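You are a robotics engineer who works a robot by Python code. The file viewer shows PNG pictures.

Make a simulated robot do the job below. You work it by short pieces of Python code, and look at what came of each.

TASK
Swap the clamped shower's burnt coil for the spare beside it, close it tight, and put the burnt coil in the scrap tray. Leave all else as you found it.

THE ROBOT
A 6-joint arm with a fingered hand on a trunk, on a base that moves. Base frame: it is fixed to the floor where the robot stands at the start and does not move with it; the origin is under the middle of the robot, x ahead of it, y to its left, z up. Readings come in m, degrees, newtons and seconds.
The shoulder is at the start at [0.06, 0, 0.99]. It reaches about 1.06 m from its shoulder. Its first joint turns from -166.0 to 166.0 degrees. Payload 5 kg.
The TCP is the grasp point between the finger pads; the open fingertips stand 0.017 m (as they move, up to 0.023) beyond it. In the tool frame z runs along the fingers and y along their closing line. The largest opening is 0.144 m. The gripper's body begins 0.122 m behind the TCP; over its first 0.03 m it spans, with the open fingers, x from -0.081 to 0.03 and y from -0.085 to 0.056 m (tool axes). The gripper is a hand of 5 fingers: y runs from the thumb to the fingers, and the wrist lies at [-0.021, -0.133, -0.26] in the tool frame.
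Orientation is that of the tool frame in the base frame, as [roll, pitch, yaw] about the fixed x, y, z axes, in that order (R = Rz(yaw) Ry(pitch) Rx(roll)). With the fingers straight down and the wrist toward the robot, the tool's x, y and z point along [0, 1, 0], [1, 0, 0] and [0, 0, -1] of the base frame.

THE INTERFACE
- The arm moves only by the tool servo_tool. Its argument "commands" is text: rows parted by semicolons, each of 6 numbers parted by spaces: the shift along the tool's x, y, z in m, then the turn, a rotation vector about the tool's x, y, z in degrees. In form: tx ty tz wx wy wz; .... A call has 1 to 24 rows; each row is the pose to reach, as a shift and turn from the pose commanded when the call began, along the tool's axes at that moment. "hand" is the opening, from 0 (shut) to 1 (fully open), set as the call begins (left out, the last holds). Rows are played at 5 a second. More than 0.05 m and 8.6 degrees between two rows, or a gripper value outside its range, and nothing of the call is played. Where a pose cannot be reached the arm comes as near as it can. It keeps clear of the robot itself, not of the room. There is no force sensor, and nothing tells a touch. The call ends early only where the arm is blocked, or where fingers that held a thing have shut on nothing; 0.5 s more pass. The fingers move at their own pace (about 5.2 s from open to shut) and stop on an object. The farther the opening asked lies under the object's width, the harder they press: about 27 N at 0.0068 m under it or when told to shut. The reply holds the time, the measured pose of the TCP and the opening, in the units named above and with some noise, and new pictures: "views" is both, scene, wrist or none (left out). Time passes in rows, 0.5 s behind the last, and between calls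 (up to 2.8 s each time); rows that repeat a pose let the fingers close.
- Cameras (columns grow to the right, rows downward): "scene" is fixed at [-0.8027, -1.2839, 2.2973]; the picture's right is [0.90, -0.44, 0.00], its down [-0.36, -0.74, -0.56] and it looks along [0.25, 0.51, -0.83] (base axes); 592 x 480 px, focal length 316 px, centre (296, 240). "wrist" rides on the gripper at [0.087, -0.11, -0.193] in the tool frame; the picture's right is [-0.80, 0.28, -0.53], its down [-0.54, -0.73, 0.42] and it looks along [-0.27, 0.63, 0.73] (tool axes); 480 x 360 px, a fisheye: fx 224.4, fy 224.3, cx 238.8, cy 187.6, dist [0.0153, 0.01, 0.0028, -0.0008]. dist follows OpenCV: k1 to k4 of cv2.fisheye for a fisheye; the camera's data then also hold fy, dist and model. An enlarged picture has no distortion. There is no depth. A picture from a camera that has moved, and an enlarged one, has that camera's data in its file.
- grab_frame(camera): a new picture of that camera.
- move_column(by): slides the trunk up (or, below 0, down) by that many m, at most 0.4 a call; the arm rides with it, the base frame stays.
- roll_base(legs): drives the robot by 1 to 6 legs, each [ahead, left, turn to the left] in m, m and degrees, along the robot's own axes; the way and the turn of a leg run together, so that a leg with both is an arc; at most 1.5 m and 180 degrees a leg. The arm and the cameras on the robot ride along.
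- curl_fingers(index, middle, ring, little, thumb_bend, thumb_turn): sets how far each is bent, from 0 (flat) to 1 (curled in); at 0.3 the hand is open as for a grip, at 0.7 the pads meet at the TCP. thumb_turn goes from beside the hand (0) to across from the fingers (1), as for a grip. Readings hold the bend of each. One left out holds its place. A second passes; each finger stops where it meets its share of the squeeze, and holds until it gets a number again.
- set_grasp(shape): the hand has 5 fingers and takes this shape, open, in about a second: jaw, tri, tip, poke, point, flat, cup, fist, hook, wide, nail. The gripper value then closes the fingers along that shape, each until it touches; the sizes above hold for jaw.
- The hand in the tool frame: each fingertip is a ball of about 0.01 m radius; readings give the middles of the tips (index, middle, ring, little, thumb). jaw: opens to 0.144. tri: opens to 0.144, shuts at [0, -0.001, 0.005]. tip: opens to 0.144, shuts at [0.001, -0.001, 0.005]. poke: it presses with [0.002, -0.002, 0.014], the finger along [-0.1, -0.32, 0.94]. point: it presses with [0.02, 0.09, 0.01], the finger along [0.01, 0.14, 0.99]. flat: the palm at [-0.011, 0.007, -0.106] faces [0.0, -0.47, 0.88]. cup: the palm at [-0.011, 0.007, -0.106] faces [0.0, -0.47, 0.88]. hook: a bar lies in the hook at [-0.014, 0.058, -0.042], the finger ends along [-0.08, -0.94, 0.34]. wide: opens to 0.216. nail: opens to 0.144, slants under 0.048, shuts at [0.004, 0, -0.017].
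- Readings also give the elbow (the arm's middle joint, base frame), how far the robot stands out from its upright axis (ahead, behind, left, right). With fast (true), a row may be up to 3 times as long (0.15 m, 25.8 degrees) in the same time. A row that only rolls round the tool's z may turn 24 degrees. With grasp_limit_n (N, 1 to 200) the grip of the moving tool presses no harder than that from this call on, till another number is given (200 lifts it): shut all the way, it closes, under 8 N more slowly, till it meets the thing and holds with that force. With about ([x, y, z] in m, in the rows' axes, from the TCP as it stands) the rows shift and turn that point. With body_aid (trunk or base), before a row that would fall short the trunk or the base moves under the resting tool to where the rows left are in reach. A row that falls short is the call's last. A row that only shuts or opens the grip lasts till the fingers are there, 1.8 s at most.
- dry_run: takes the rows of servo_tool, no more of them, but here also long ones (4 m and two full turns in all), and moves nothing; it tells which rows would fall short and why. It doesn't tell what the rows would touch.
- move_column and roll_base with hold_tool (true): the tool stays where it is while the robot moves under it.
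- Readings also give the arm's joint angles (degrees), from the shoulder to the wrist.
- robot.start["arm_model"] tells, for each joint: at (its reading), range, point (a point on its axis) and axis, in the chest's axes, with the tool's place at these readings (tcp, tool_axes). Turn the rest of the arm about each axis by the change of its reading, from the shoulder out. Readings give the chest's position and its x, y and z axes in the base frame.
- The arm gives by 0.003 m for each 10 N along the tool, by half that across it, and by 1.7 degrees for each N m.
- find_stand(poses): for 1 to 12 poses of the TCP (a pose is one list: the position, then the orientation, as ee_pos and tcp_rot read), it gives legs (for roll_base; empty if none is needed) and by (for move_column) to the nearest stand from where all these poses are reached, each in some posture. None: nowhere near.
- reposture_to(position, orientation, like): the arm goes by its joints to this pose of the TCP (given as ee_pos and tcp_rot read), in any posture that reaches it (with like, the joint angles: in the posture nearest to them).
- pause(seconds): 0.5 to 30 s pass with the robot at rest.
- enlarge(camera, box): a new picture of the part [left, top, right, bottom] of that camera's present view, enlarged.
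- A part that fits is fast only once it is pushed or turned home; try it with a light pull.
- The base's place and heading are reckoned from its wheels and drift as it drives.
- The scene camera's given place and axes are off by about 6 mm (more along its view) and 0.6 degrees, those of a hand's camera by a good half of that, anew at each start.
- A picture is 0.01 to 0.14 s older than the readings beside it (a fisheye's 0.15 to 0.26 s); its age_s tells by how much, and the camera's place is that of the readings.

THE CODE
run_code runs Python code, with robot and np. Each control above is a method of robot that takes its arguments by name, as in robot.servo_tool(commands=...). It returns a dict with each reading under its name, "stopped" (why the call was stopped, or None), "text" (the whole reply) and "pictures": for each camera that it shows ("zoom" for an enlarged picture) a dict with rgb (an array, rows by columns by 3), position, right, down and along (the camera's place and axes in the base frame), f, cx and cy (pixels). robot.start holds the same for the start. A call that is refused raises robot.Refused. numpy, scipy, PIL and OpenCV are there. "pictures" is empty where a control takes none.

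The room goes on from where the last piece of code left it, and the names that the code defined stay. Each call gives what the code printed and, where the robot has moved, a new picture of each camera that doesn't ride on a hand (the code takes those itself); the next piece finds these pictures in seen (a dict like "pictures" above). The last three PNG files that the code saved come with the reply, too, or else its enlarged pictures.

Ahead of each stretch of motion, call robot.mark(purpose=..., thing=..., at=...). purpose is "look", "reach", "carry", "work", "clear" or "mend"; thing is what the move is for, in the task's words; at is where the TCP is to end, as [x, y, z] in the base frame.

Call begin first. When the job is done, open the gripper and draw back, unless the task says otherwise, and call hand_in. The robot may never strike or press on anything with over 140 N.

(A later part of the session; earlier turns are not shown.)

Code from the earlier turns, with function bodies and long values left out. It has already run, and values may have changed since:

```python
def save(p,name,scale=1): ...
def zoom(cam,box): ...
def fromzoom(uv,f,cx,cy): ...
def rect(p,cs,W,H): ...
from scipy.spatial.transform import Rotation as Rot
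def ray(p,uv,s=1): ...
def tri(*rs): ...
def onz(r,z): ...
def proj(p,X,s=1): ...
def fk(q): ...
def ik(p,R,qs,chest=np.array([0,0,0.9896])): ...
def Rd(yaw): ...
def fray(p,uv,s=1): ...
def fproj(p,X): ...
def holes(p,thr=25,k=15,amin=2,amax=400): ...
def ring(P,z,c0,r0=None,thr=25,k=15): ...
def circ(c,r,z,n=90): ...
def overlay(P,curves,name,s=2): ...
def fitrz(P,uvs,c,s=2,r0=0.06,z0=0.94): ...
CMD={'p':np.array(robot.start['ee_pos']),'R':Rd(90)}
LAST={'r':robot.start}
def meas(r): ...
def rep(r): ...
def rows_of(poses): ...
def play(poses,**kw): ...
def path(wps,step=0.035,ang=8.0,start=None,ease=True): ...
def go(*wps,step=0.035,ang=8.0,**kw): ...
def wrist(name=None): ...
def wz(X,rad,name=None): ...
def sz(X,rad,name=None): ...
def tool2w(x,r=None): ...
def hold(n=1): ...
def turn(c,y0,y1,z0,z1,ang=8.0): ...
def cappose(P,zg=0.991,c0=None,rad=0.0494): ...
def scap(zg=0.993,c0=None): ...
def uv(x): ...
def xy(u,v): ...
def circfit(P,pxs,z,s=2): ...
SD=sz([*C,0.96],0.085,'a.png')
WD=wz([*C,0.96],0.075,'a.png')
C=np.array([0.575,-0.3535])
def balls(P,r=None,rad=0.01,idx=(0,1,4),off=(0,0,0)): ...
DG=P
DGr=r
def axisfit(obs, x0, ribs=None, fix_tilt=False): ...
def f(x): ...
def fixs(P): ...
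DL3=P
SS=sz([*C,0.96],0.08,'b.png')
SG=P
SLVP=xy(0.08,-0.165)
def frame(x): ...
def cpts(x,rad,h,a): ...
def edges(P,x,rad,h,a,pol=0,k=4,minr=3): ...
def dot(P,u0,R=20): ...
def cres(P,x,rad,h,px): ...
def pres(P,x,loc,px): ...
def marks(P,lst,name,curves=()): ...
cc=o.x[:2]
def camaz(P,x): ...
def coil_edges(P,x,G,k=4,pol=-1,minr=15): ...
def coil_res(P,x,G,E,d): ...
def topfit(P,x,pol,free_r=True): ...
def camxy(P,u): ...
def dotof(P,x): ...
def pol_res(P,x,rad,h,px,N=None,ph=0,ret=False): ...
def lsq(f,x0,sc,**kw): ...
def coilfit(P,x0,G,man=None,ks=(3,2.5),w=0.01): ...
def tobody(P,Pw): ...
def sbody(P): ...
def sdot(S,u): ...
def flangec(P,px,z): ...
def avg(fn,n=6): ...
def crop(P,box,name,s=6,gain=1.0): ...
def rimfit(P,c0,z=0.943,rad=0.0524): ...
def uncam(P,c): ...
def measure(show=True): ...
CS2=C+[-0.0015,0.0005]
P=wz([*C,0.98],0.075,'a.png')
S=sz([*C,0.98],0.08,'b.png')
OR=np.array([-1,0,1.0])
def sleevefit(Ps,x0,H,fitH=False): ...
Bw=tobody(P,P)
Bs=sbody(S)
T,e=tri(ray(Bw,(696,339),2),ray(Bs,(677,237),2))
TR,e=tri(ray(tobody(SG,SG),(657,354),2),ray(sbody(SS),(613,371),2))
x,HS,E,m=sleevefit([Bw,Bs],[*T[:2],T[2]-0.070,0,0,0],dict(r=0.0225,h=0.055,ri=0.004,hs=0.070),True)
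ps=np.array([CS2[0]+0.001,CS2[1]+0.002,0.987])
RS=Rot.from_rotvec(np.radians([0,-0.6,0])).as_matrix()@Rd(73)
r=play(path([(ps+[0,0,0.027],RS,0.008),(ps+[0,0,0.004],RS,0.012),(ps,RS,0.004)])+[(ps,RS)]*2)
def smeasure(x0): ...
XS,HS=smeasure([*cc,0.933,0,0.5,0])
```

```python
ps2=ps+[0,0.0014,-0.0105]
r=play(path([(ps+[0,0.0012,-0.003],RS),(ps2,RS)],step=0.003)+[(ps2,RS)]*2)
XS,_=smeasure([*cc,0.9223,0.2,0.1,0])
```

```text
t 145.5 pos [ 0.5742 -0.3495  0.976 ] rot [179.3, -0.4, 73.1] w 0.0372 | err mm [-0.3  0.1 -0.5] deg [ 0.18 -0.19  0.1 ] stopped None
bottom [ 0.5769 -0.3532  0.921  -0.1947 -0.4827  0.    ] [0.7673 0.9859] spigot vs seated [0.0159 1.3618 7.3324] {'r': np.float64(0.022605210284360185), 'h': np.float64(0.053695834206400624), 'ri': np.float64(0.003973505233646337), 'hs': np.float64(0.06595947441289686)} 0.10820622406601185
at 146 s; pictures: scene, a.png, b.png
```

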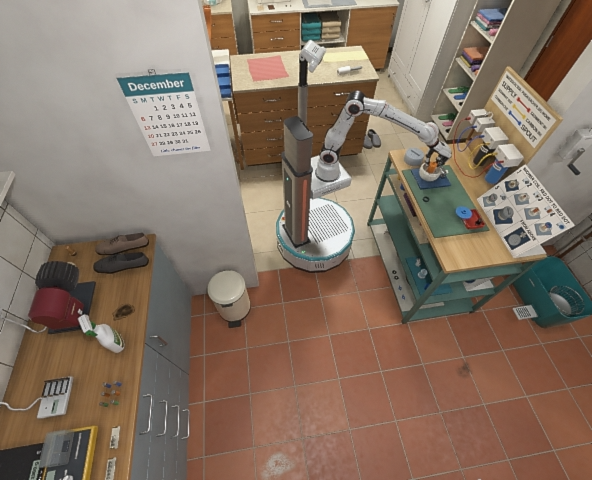

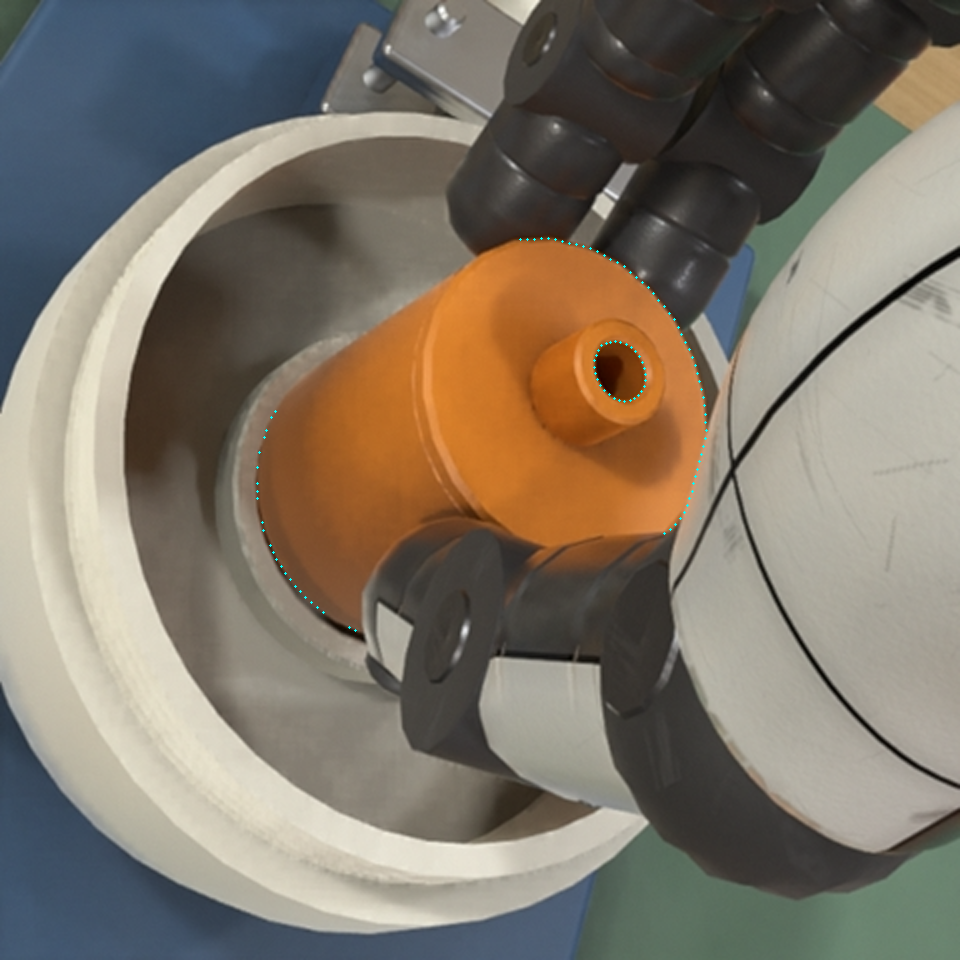

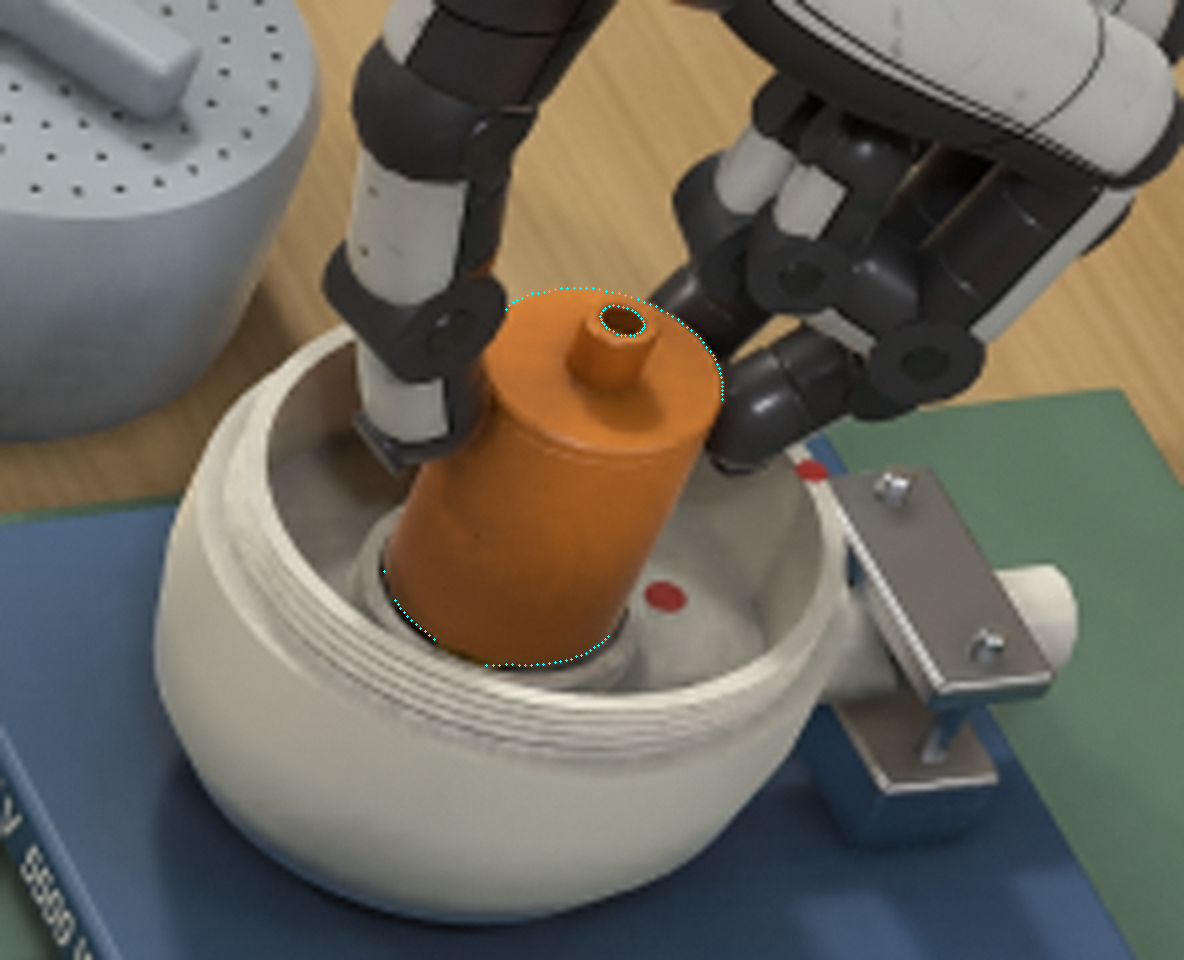

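```python
ps3=ps2+[-0.0004,-0.0009,-0.0045]
r=play(path([(ps2+[-0.0004,-0.0009,-0.0005],RS),(ps3,RS)],step=0.0015)+[(ps3,RS)])
XS,_=smeasure([*cc,0.917,0.,0.,0])
```

```text
t 146.8 pos [ 0.5739 -0.3493  0.9711] rot [179.3, -0.5, 73.1] w 0.0375 | err mm [-0.2  1.2 -0.9] deg [ 0.27 -0.22  0.1 ] stopped None
bottom [ 0.577  -0.355   0.9201 -0.2038 -0.9064  0.    ] [ 0.8315 -0.7708] spigot vs seated [-0.3489 -0.3977  2.6576] {'r': np.float64(0.0224947978245416), 'h': np.float64(0.04990710043163134), 'ri': np.float64(0.003970474521908722), 'hs': np.float64(0.062252487748838306)} 0.10124398375684421
at 147 s; pictures: scene, a.png, b.png
```

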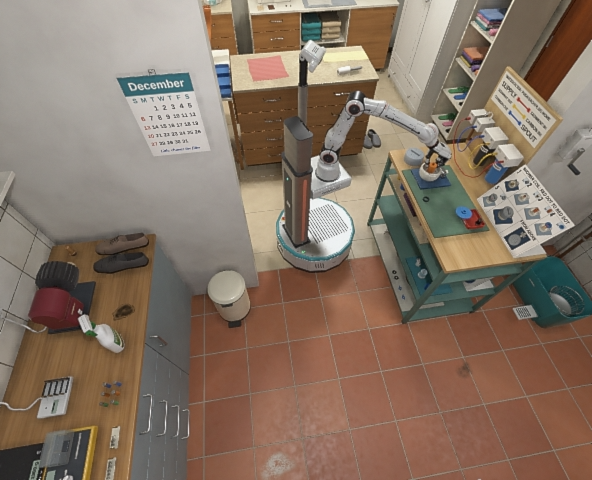

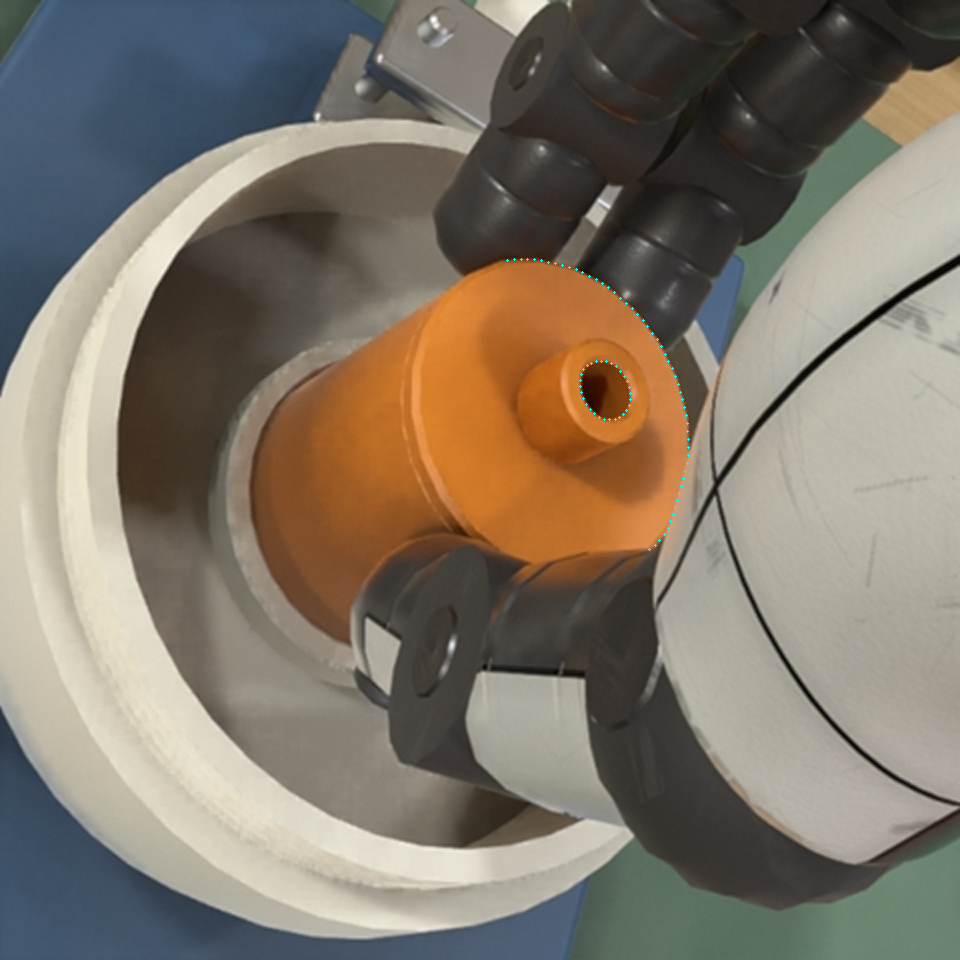

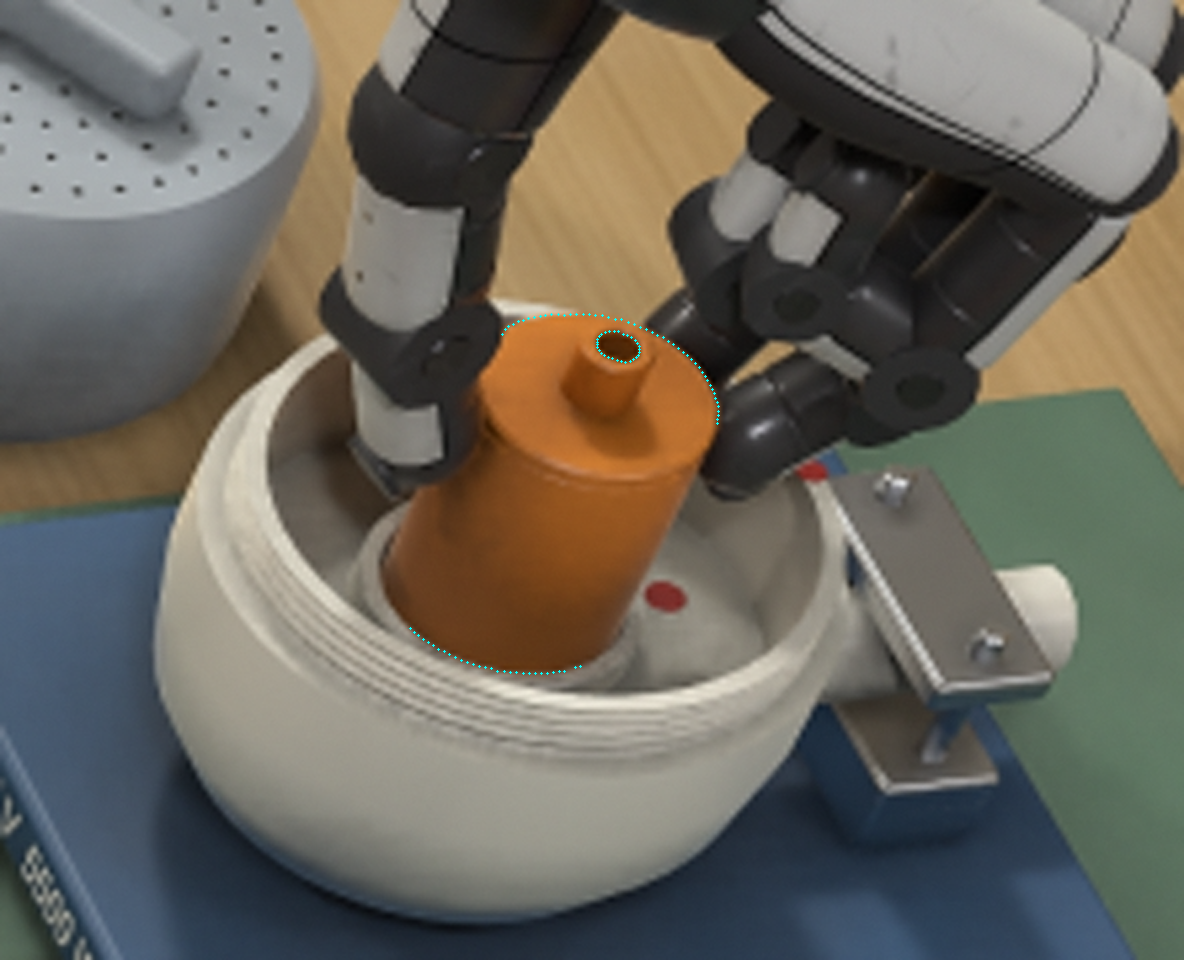

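```python
ps4=ps3+[0.0001,0.0002,-0.0052]
robot.mark(purpose='work',thing='orange sleeve',at=list(ps4))
r=play(path([(ps4,RS)],step=0.0015)+[(ps4,RS)])
XS,_=smeasure([*cc,0.914,0.,0.,0]); print(r['fingertips'])
```

```text
t 148.2 pos [ 0.573  -0.3503  0.9679] rot [179.3, -0.4, 73.1] w 0.039 | err mm [-1.2  0.   1.1] deg [ 0.18 -0.19  0.1 ] stopped None
bottom [ 0.5766 -0.3548  0.9176 -0.3759 -0.2251  0.    ] [ 0.4384 -0.5715] spigot vs seated [-0.001  -0.0128 -0.0786] {'r': np.float64(0.02247396309255061), 'h': np.float64(0.04965440017728071), 'ri': np.float64(0.003971145028442764), 'hs': np.float64(0.06202479916318929)} 0.08869976705109475
[[0.0113, 0.0281, 0.0055], [-0.0133, 0.0293, 0.0046], [-0.0359, -0.007, -0.0929], [-0.0523, -0.0074, -0.0999], [0.0013, -0.0291, 0.0041]]
at 148 s; pictures: scene, a.png, b.png
```

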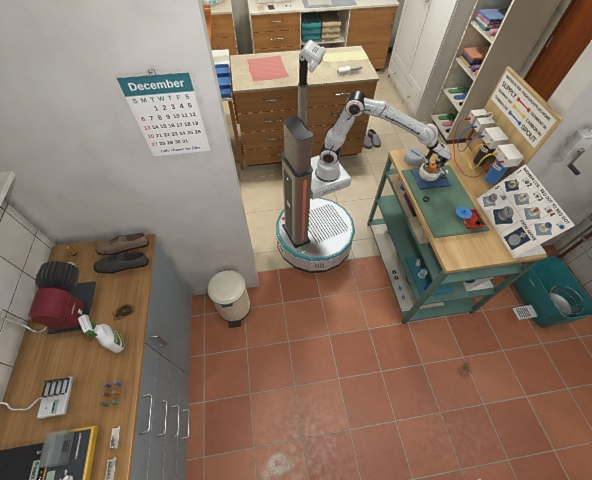

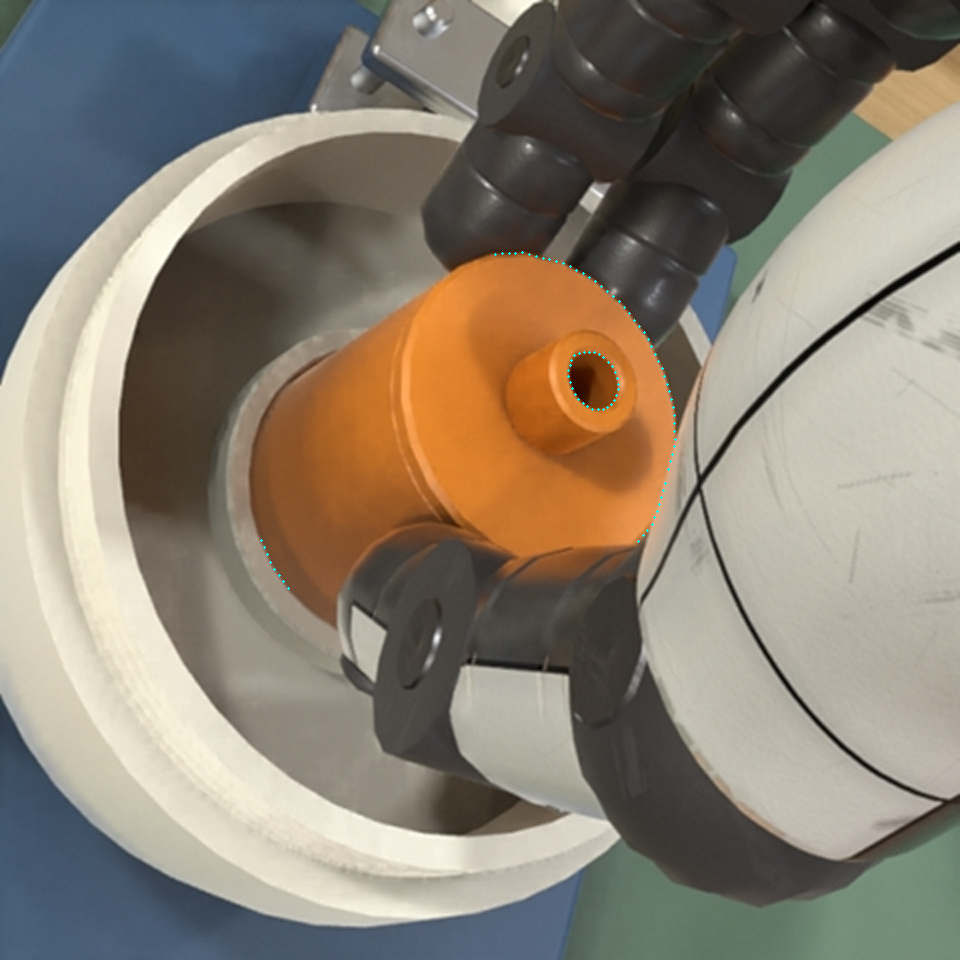

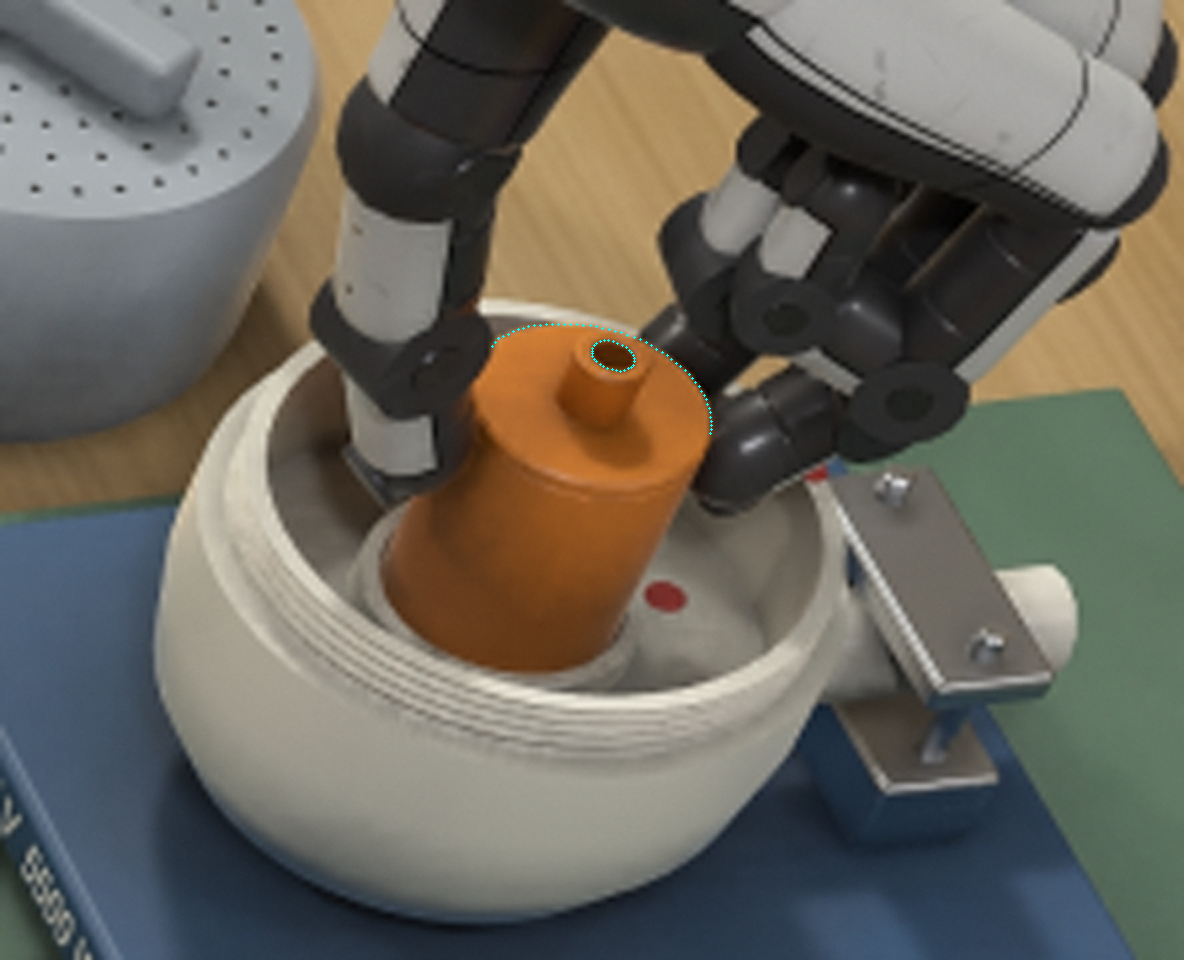

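```python
ps5=np.array([ps4[0],ps4[1],0.9696])
r=play(path([(ps5,RS)],step=0.0015)+[(ps5,RS)])
XS,_=smeasure([*cc,0.914,0.,0.,0])
import os; os.remove('a.png'); os.remove('b.png'); save(sz([*C,0.96],0.07),'c.png')
```

```text
t 149.0 pos [ 0.5735 -0.3501  0.9691] rot [179.4, -0.4, 73.1] w 0.0378 | err mm [-0.7  0.2 -0.5] deg [ 0.21 -0.09  0.1 ] stopped None
bottom [ 0.5767 -0.3547  0.9095 -0.2903 -0.3316  0.    ] [ 0.6001 -0.5486] spigot vs seated [-0.0008 -0.0421 -0.1142] {'r': np.float64(0.02239191384664629), 'h': np.float64(0.05771526211480782), 'ri': np.float64(0.003959827389622196), 'hs': np.float64(0.07002313274060148)} 0.08678553053393452
at 149 s; pictures: scene, c.png
```

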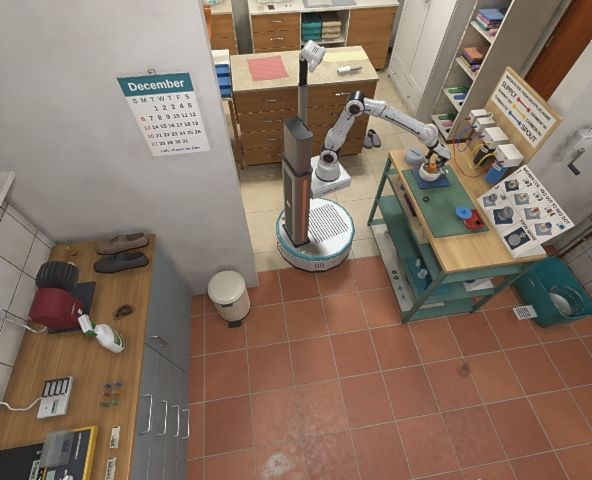

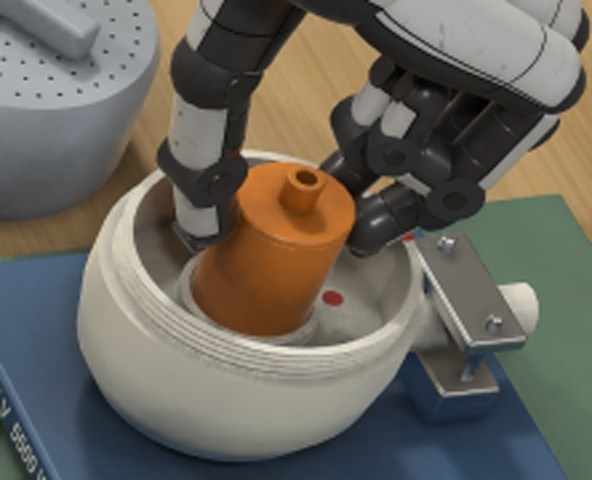

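```python
robot.mark(purpose='clear',thing='orange sleeve',at=[*C,1.015])
r=play(hold(1),hand=0.42); print(r['fingertips'])
P=wz([*C,0.955],0.064); S=sz([*C,0.96],0.07); Bw=tobody(P,P); Bs=sbody(S); print(rimfit(P,cc))
overlay(Bw,balls(Bw,r,0.0095),'a.png'); overlay(Bs,balls(Bs,r,0.0095),'b.png'); print(tool2w(np.array(r['fingertips']),r)); Rtip=r
```

```text
t 150.7 pos [ 0.5736 -0.3502  0.9692] rot [179.3, -0.4, 73.1] w 0.0608 | err mm [-0.6  0.1 -0.4] deg [ 0.18 -0.19  0.1 ] stopped None
[[0.012, 0.04, 0.0049], [-0.0128, 0.0407, 0.0051], [-0.0365, -0.0099, -0.0791], [-0.0517, -0.0108, -0.0892], [0.001, -0.0409, 0.0047]]
(array([  0.578 ,  -0.3544,   0.9425,   0.2201,  -0.2278, -16.5   ]), np.int64(95), np.float64(0.02905943114745249))
[[ 0.6154 -0.3503  0.9649]
 [ 0.6089 -0.3743  0.9645]
 [ 0.5524 -0.3825  1.0479]
 [ 0.547  -0.3968  1.0579]
 [ 0.5348 -0.3373  0.964 ]]
at 151 s; pictures: scene, a.png, b.png
```

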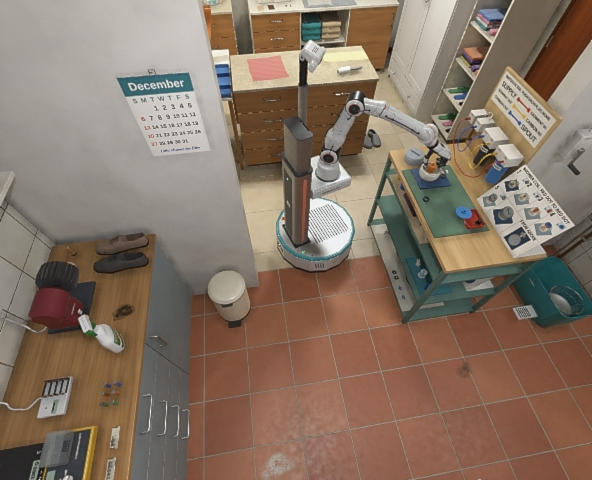

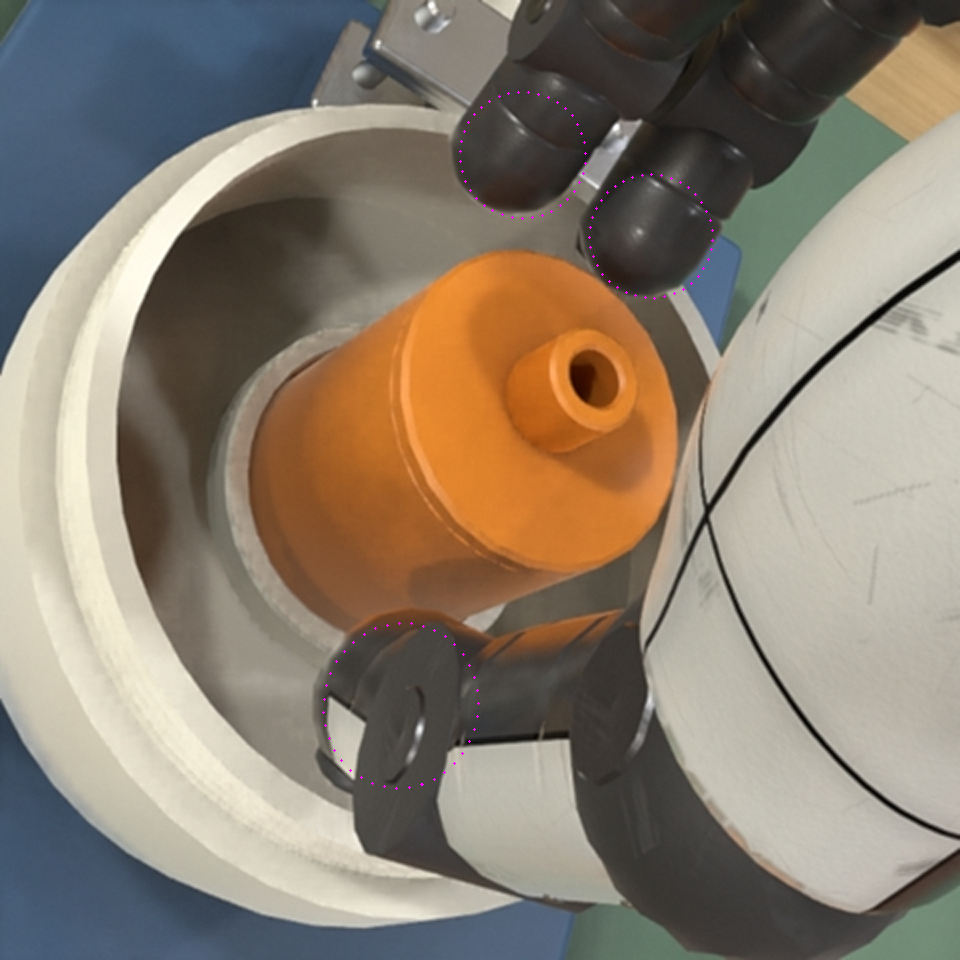

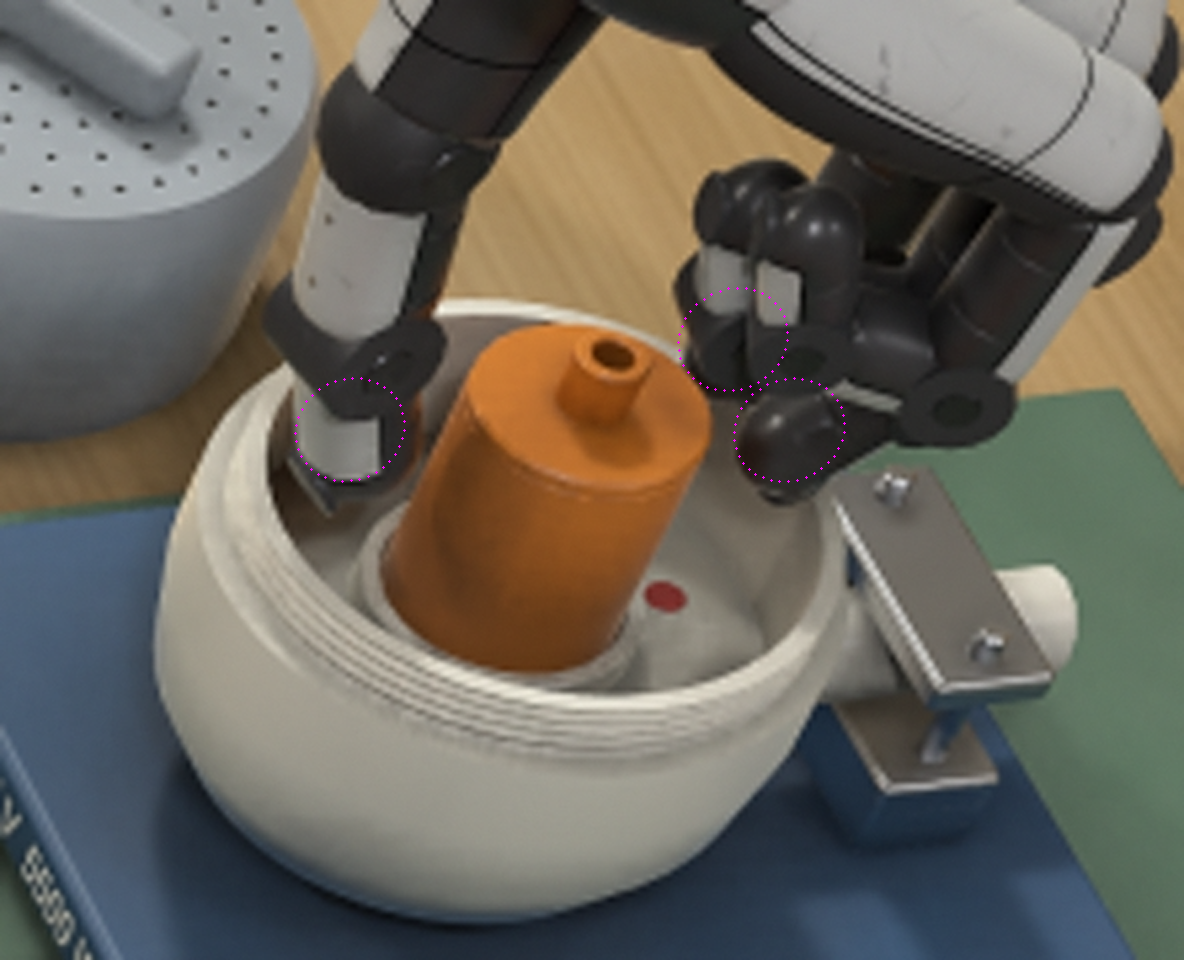

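```python
X,e=tri(ray(Bw,(643,232),2),ray(Bs,(793,443),2)); print(X,e,(X-tool2w(np.array(Rtip['fingertips'][1]),Rtip))*1000)
BL=np.array([1.0,0,-1.0])
DM=dict(r=0.0439,t=0.0025,rh=0.014,hh=0.009)
def discfit(Ps,x0,ks=(7,4,3),wt=0.01,M=None,fitM=False):
    x=np.array(x0,float); M=dict(M or DM)
    for k in ks:
        E=[]
        for P in Ps:
            az=camaz(P,x); E.append((P,edges(P,x,M['r'],-M['t'],az+np.arange(-80,81,2),BL,k,12),edges(P,x,M['r'],0,az+np.arange(100,261,2),BL,k,12)))
        def f(y):
            r_,t_=y[5:] if fitM else (M['r'],M['t']); xx=[*y[:5],0]
            return np.concatenate([np.r_[cres(P,xx,r_,-t_,a),cres(P,xx,r_,0,b)] for P,a,b in E]+[(y[3:5]-np.array(x0[3:5]))*wt])
        y,o=lsq(f,list(x[:5])+([M['r'],M['t']] if fitM else []),[.001]*3+[1,1]+([.001]*2 if fitM else []),loss='soft_l1',f_scale=0.1); x[:5]=y[:5]
        if fitM: M['r'],M['t']=y[5:]
    return x,M,E,np.median(abs(o.fun))
x,M,E,m=discfit([tobody(WD,WD),sbody(SD)],[*cc,0.9707,0,0,0],wt=5,fitM=True); print('seated',x,M,m); DM=M; DSEAT=x
x,_,E,m=discfit([DG],[0.577,-0.354,0.9725,0,-2,0]); p,R=meas(DGr); print('first grip',x,m,R.T@(x[:3]-p))
x,_,E,m=discfit([DL3],[0.5706,-0.679,0.884,0,0,0]); print('rest',x,m); DR=x
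q=np.array(LAST['r']['joint angles'])
for z in [0.89,0.94]: print(ik(np.array([0.57,-0.678,z]),Rd(50),q))
```

```text
[ 0.6109 -0.3751  0.961 ] [0.0002, 0.0002] [ 2.0551 -0.8072 -3.477 ]
seated [ 0.5764 -0.3545  0.97   -0.1212  0.0103  0.    ] {'r': np.float64(0.04443606589844032), 't': np.float64(0.0010196864625207755), 'rh': 0.014, 'hh': 0.009} 0.11520315865657174
first grip [ 0.5773 -0.3551  0.97   -2.6007 -0.2051  0.    ] 0.05981075091824467 [-0.0008  0.0032  0.0044]
rest [ 0.5692 -0.6838  0.8787 -1.4516 -0.2795  0.    ] 0.06794314854206493
(array([ 57.1395,  55.4001,   0.    ,  41.2493,  -1.306 ,  56.5621, -38.0947]), np.float64(2.635821759884817e-11))
(array([ 57.1423,  56.2719,   0.    ,  32.7471,  -5.424 ,  65.5132, -38.6891]), np.float64(2.034593221323561e-11))
at 151 s; pictures: none, as the robot has not moved
```

```python
DP=np.array([0.5695,-0.680])
robot.mark(purpose='reach',thing='blue disc',at=[*DP,0.888])
r=play(path([([ps5[0],ps5[1],1.012],73,0.02),([*xy(0.02,-0.07),1.02],68),([*xy(0.075,-0.26),0.965],53),([*DP,0.935],50,0.025),([*DP,0.925],50,0.01)])+[(np.array([*DP,0.924]),Rd(50))]*2,hand=0.74)
P=wz([*DP,0.88],0.07); S=sz([*DP,0.89],0.09,'b.png')
x,_,E,m=discfit([P],DR,ks=(12,7,4,3)); print(x,m); p,R=meas(r); print(R.T@(x[:3]-p)); marks(P,E[0][1:],'a.png'); print(r['fingertips'])
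```

```text
t 155.1 pos [ 0.57   -0.6801  0.9244] rot [-180.0, -0.3, 50.1] w 0.1054 | err mm [ 0.5 -0.1  0.4] deg [ 0.23 -0.19  0.1 ] stopped None
[ 0.573  -0.6802  0.8789 -0.4462  0.0523  0.    ] 0.055487006372385156
[0.0016 0.0023 0.0455]
[[0.0118, 0.0624, 0.0049], [-0.0124, 0.0624, 0.0066], [-0.0362, -0.0098, -0.0779], [-0.0512, -0.0121, -0.0876], [0.0006, -0.0641, 0.0036]]
at 155 s; pictures: scene, b.png, a.png
```

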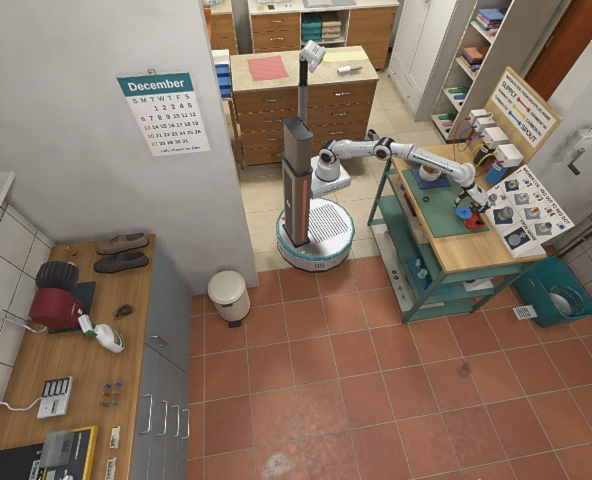

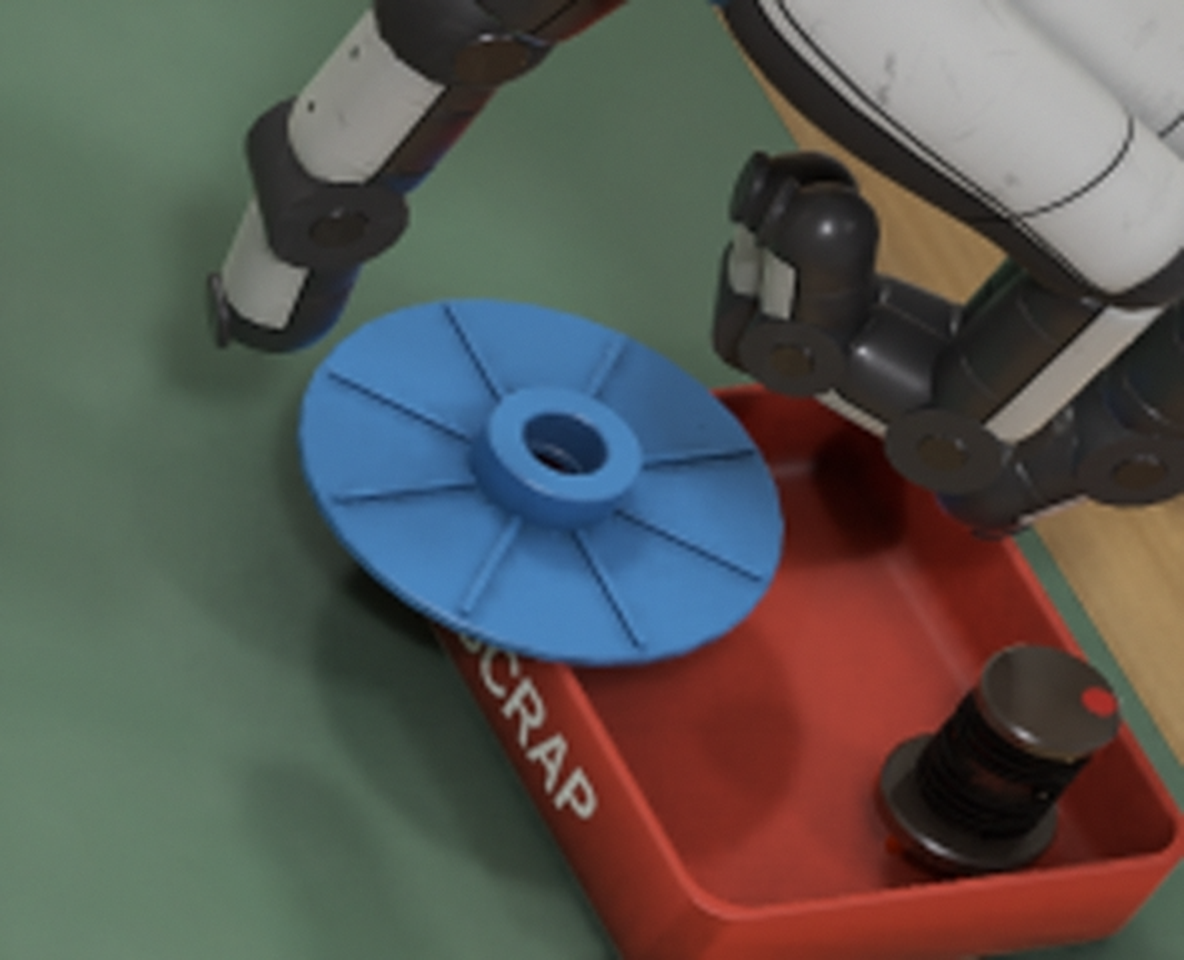

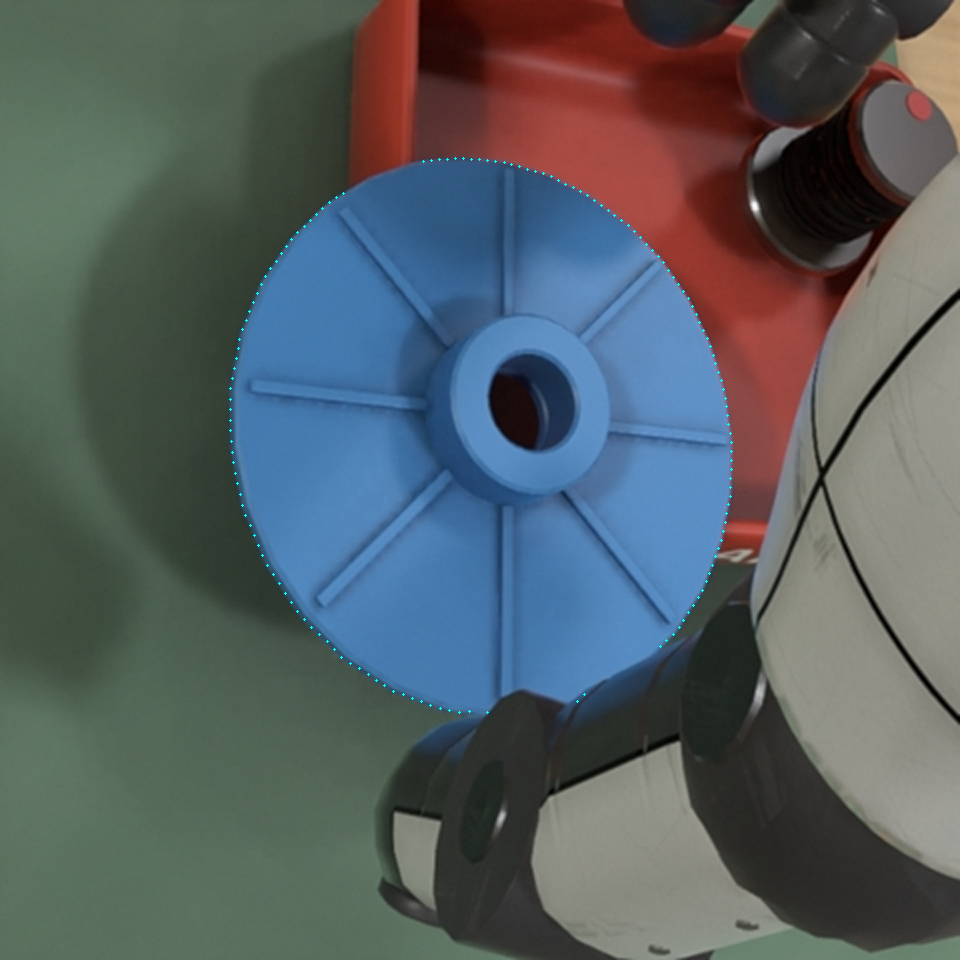

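```python
pd=CMD['p']+Rd(50)@np.array([0.002,0,0.0372])
r=play(path([(pd+[0,0,0.006],50,0.012),(pd,50,0.003)])+[(pd,Rd(50))]*2,hand=0.70)
P=wz([*DP,0.88],0.07); S=sz([*DP,0.89],0.09,'b.png')
x,_,E,m=discfit([P],x,ks=(8,4,3)); print(x,m); p,R=meas(r); print(R.T@(x[:3]-p)); marks(P,E[0][1:],'a.png'); print(r['fingertips']); XD=x
```

```text
t 156.6 pos [ 0.5702 -0.6791  0.8863] rot [-179.9, -0.4, 50.0] w 0.1018 | err mm [-0.6 -0.6 -0.5] deg [ 0.37 -0.18  0.  ] stopped None
[ 0.5719 -0.6824  0.8779 -0.7587 -0.1322  0.    ] 0.05860780725408174
[-0.0015  0.0034  0.0084]
[[0.0121, 0.0595, 0.006], [-0.0128, 0.0593, 0.0055], [-0.0358, -0.0096, -0.0787], [-0.0512, -0.0121, -0.0876], [0.0001, -0.0623, 0.0055]]
at 157 s; pictures: scene, b.png, a.png
```

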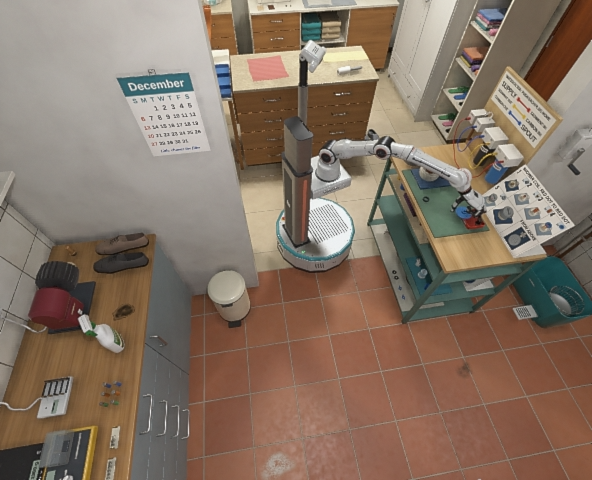

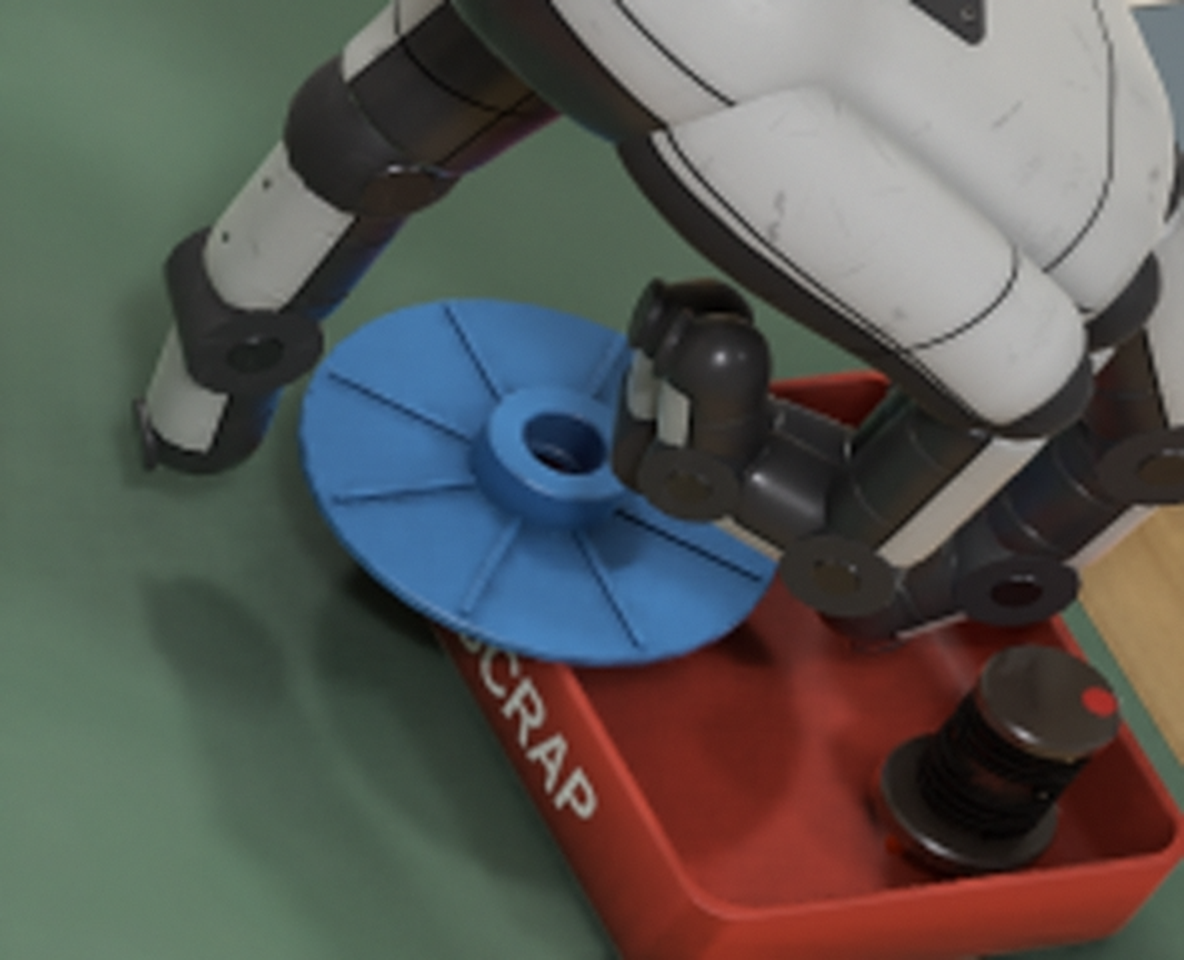

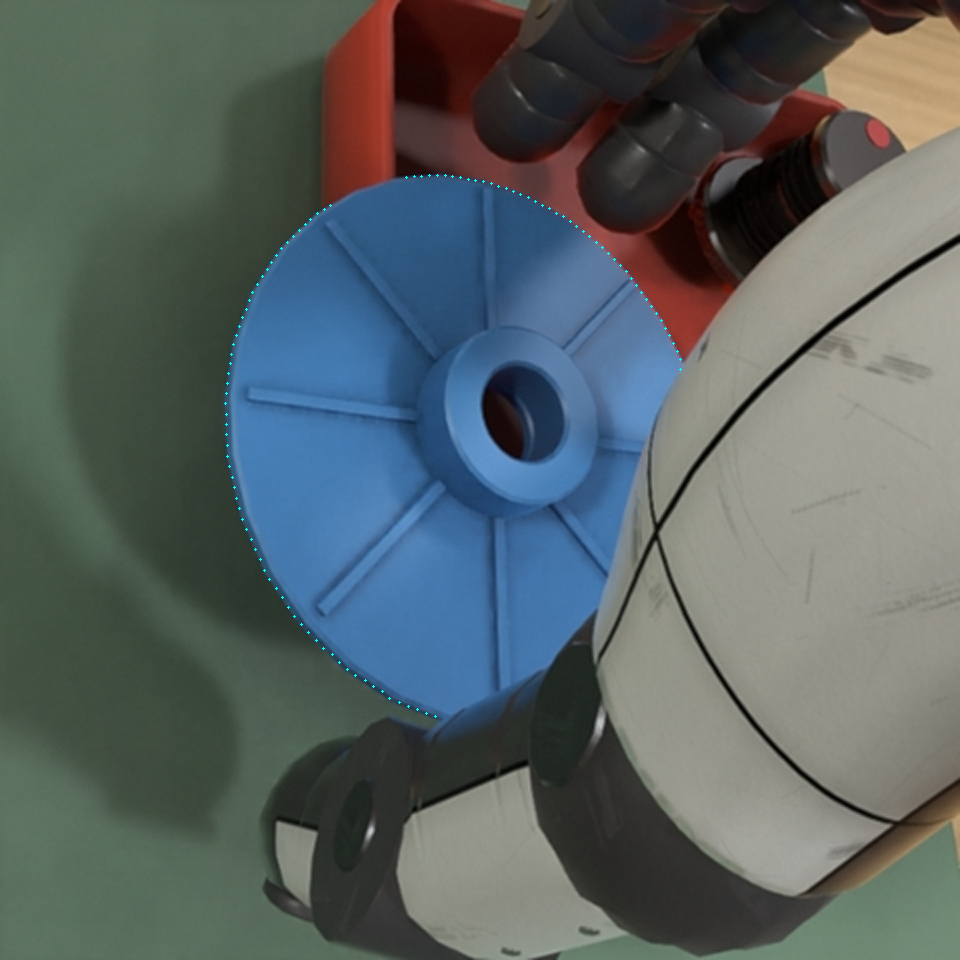

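```python
pd2=pd+Rd(50)@np.array([-0.0007,0,0.0005])
r=play([(pd2,Rd(50))]*2,hand=0.55,grasp_limit_n=4); print(r['fingertips'])
def dmeasure(x0,name='a.png'):
    P=wz(CMD['p']-[0,0,0.008],0.07); x,_,E,m=discfit([P],x0,ks=(14,8,4,3)); p,R=meas(LAST['r'])
    print('disc',x,round(m,3),'in tool',R.T@(x[:3]-p),R.T@frame(x)[1][:,2]); marks(P,E[0][1:],name); return x
XD=dmeasure(XD)
```

```text
t 158.3 pos [ 0.5701 -0.6792  0.8865] rot [-179.9, -0.3, 50.0] w 0.0816 | err mm [-0.2 -0.2  0.2] deg [ 0.29 -0.12  0.  ] stopped None
[[0.0131, 0.0497, 0.0062], [-0.0125, 0.0493, 0.007], [-0.0343, -0.0092, -0.0873], [-0.0522, -0.0102, -0.095], [0.0002, -0.0529, 0.005]]
disc [ 0.5715 -0.6813  0.8797 -0.2691  0.0566  0.    ] 0.072 in tool [-0.0008  0.0024  0.0067] [ 0.0095 -0.004  -0.9999]
at 158 s; pictures: scene, a.png
```

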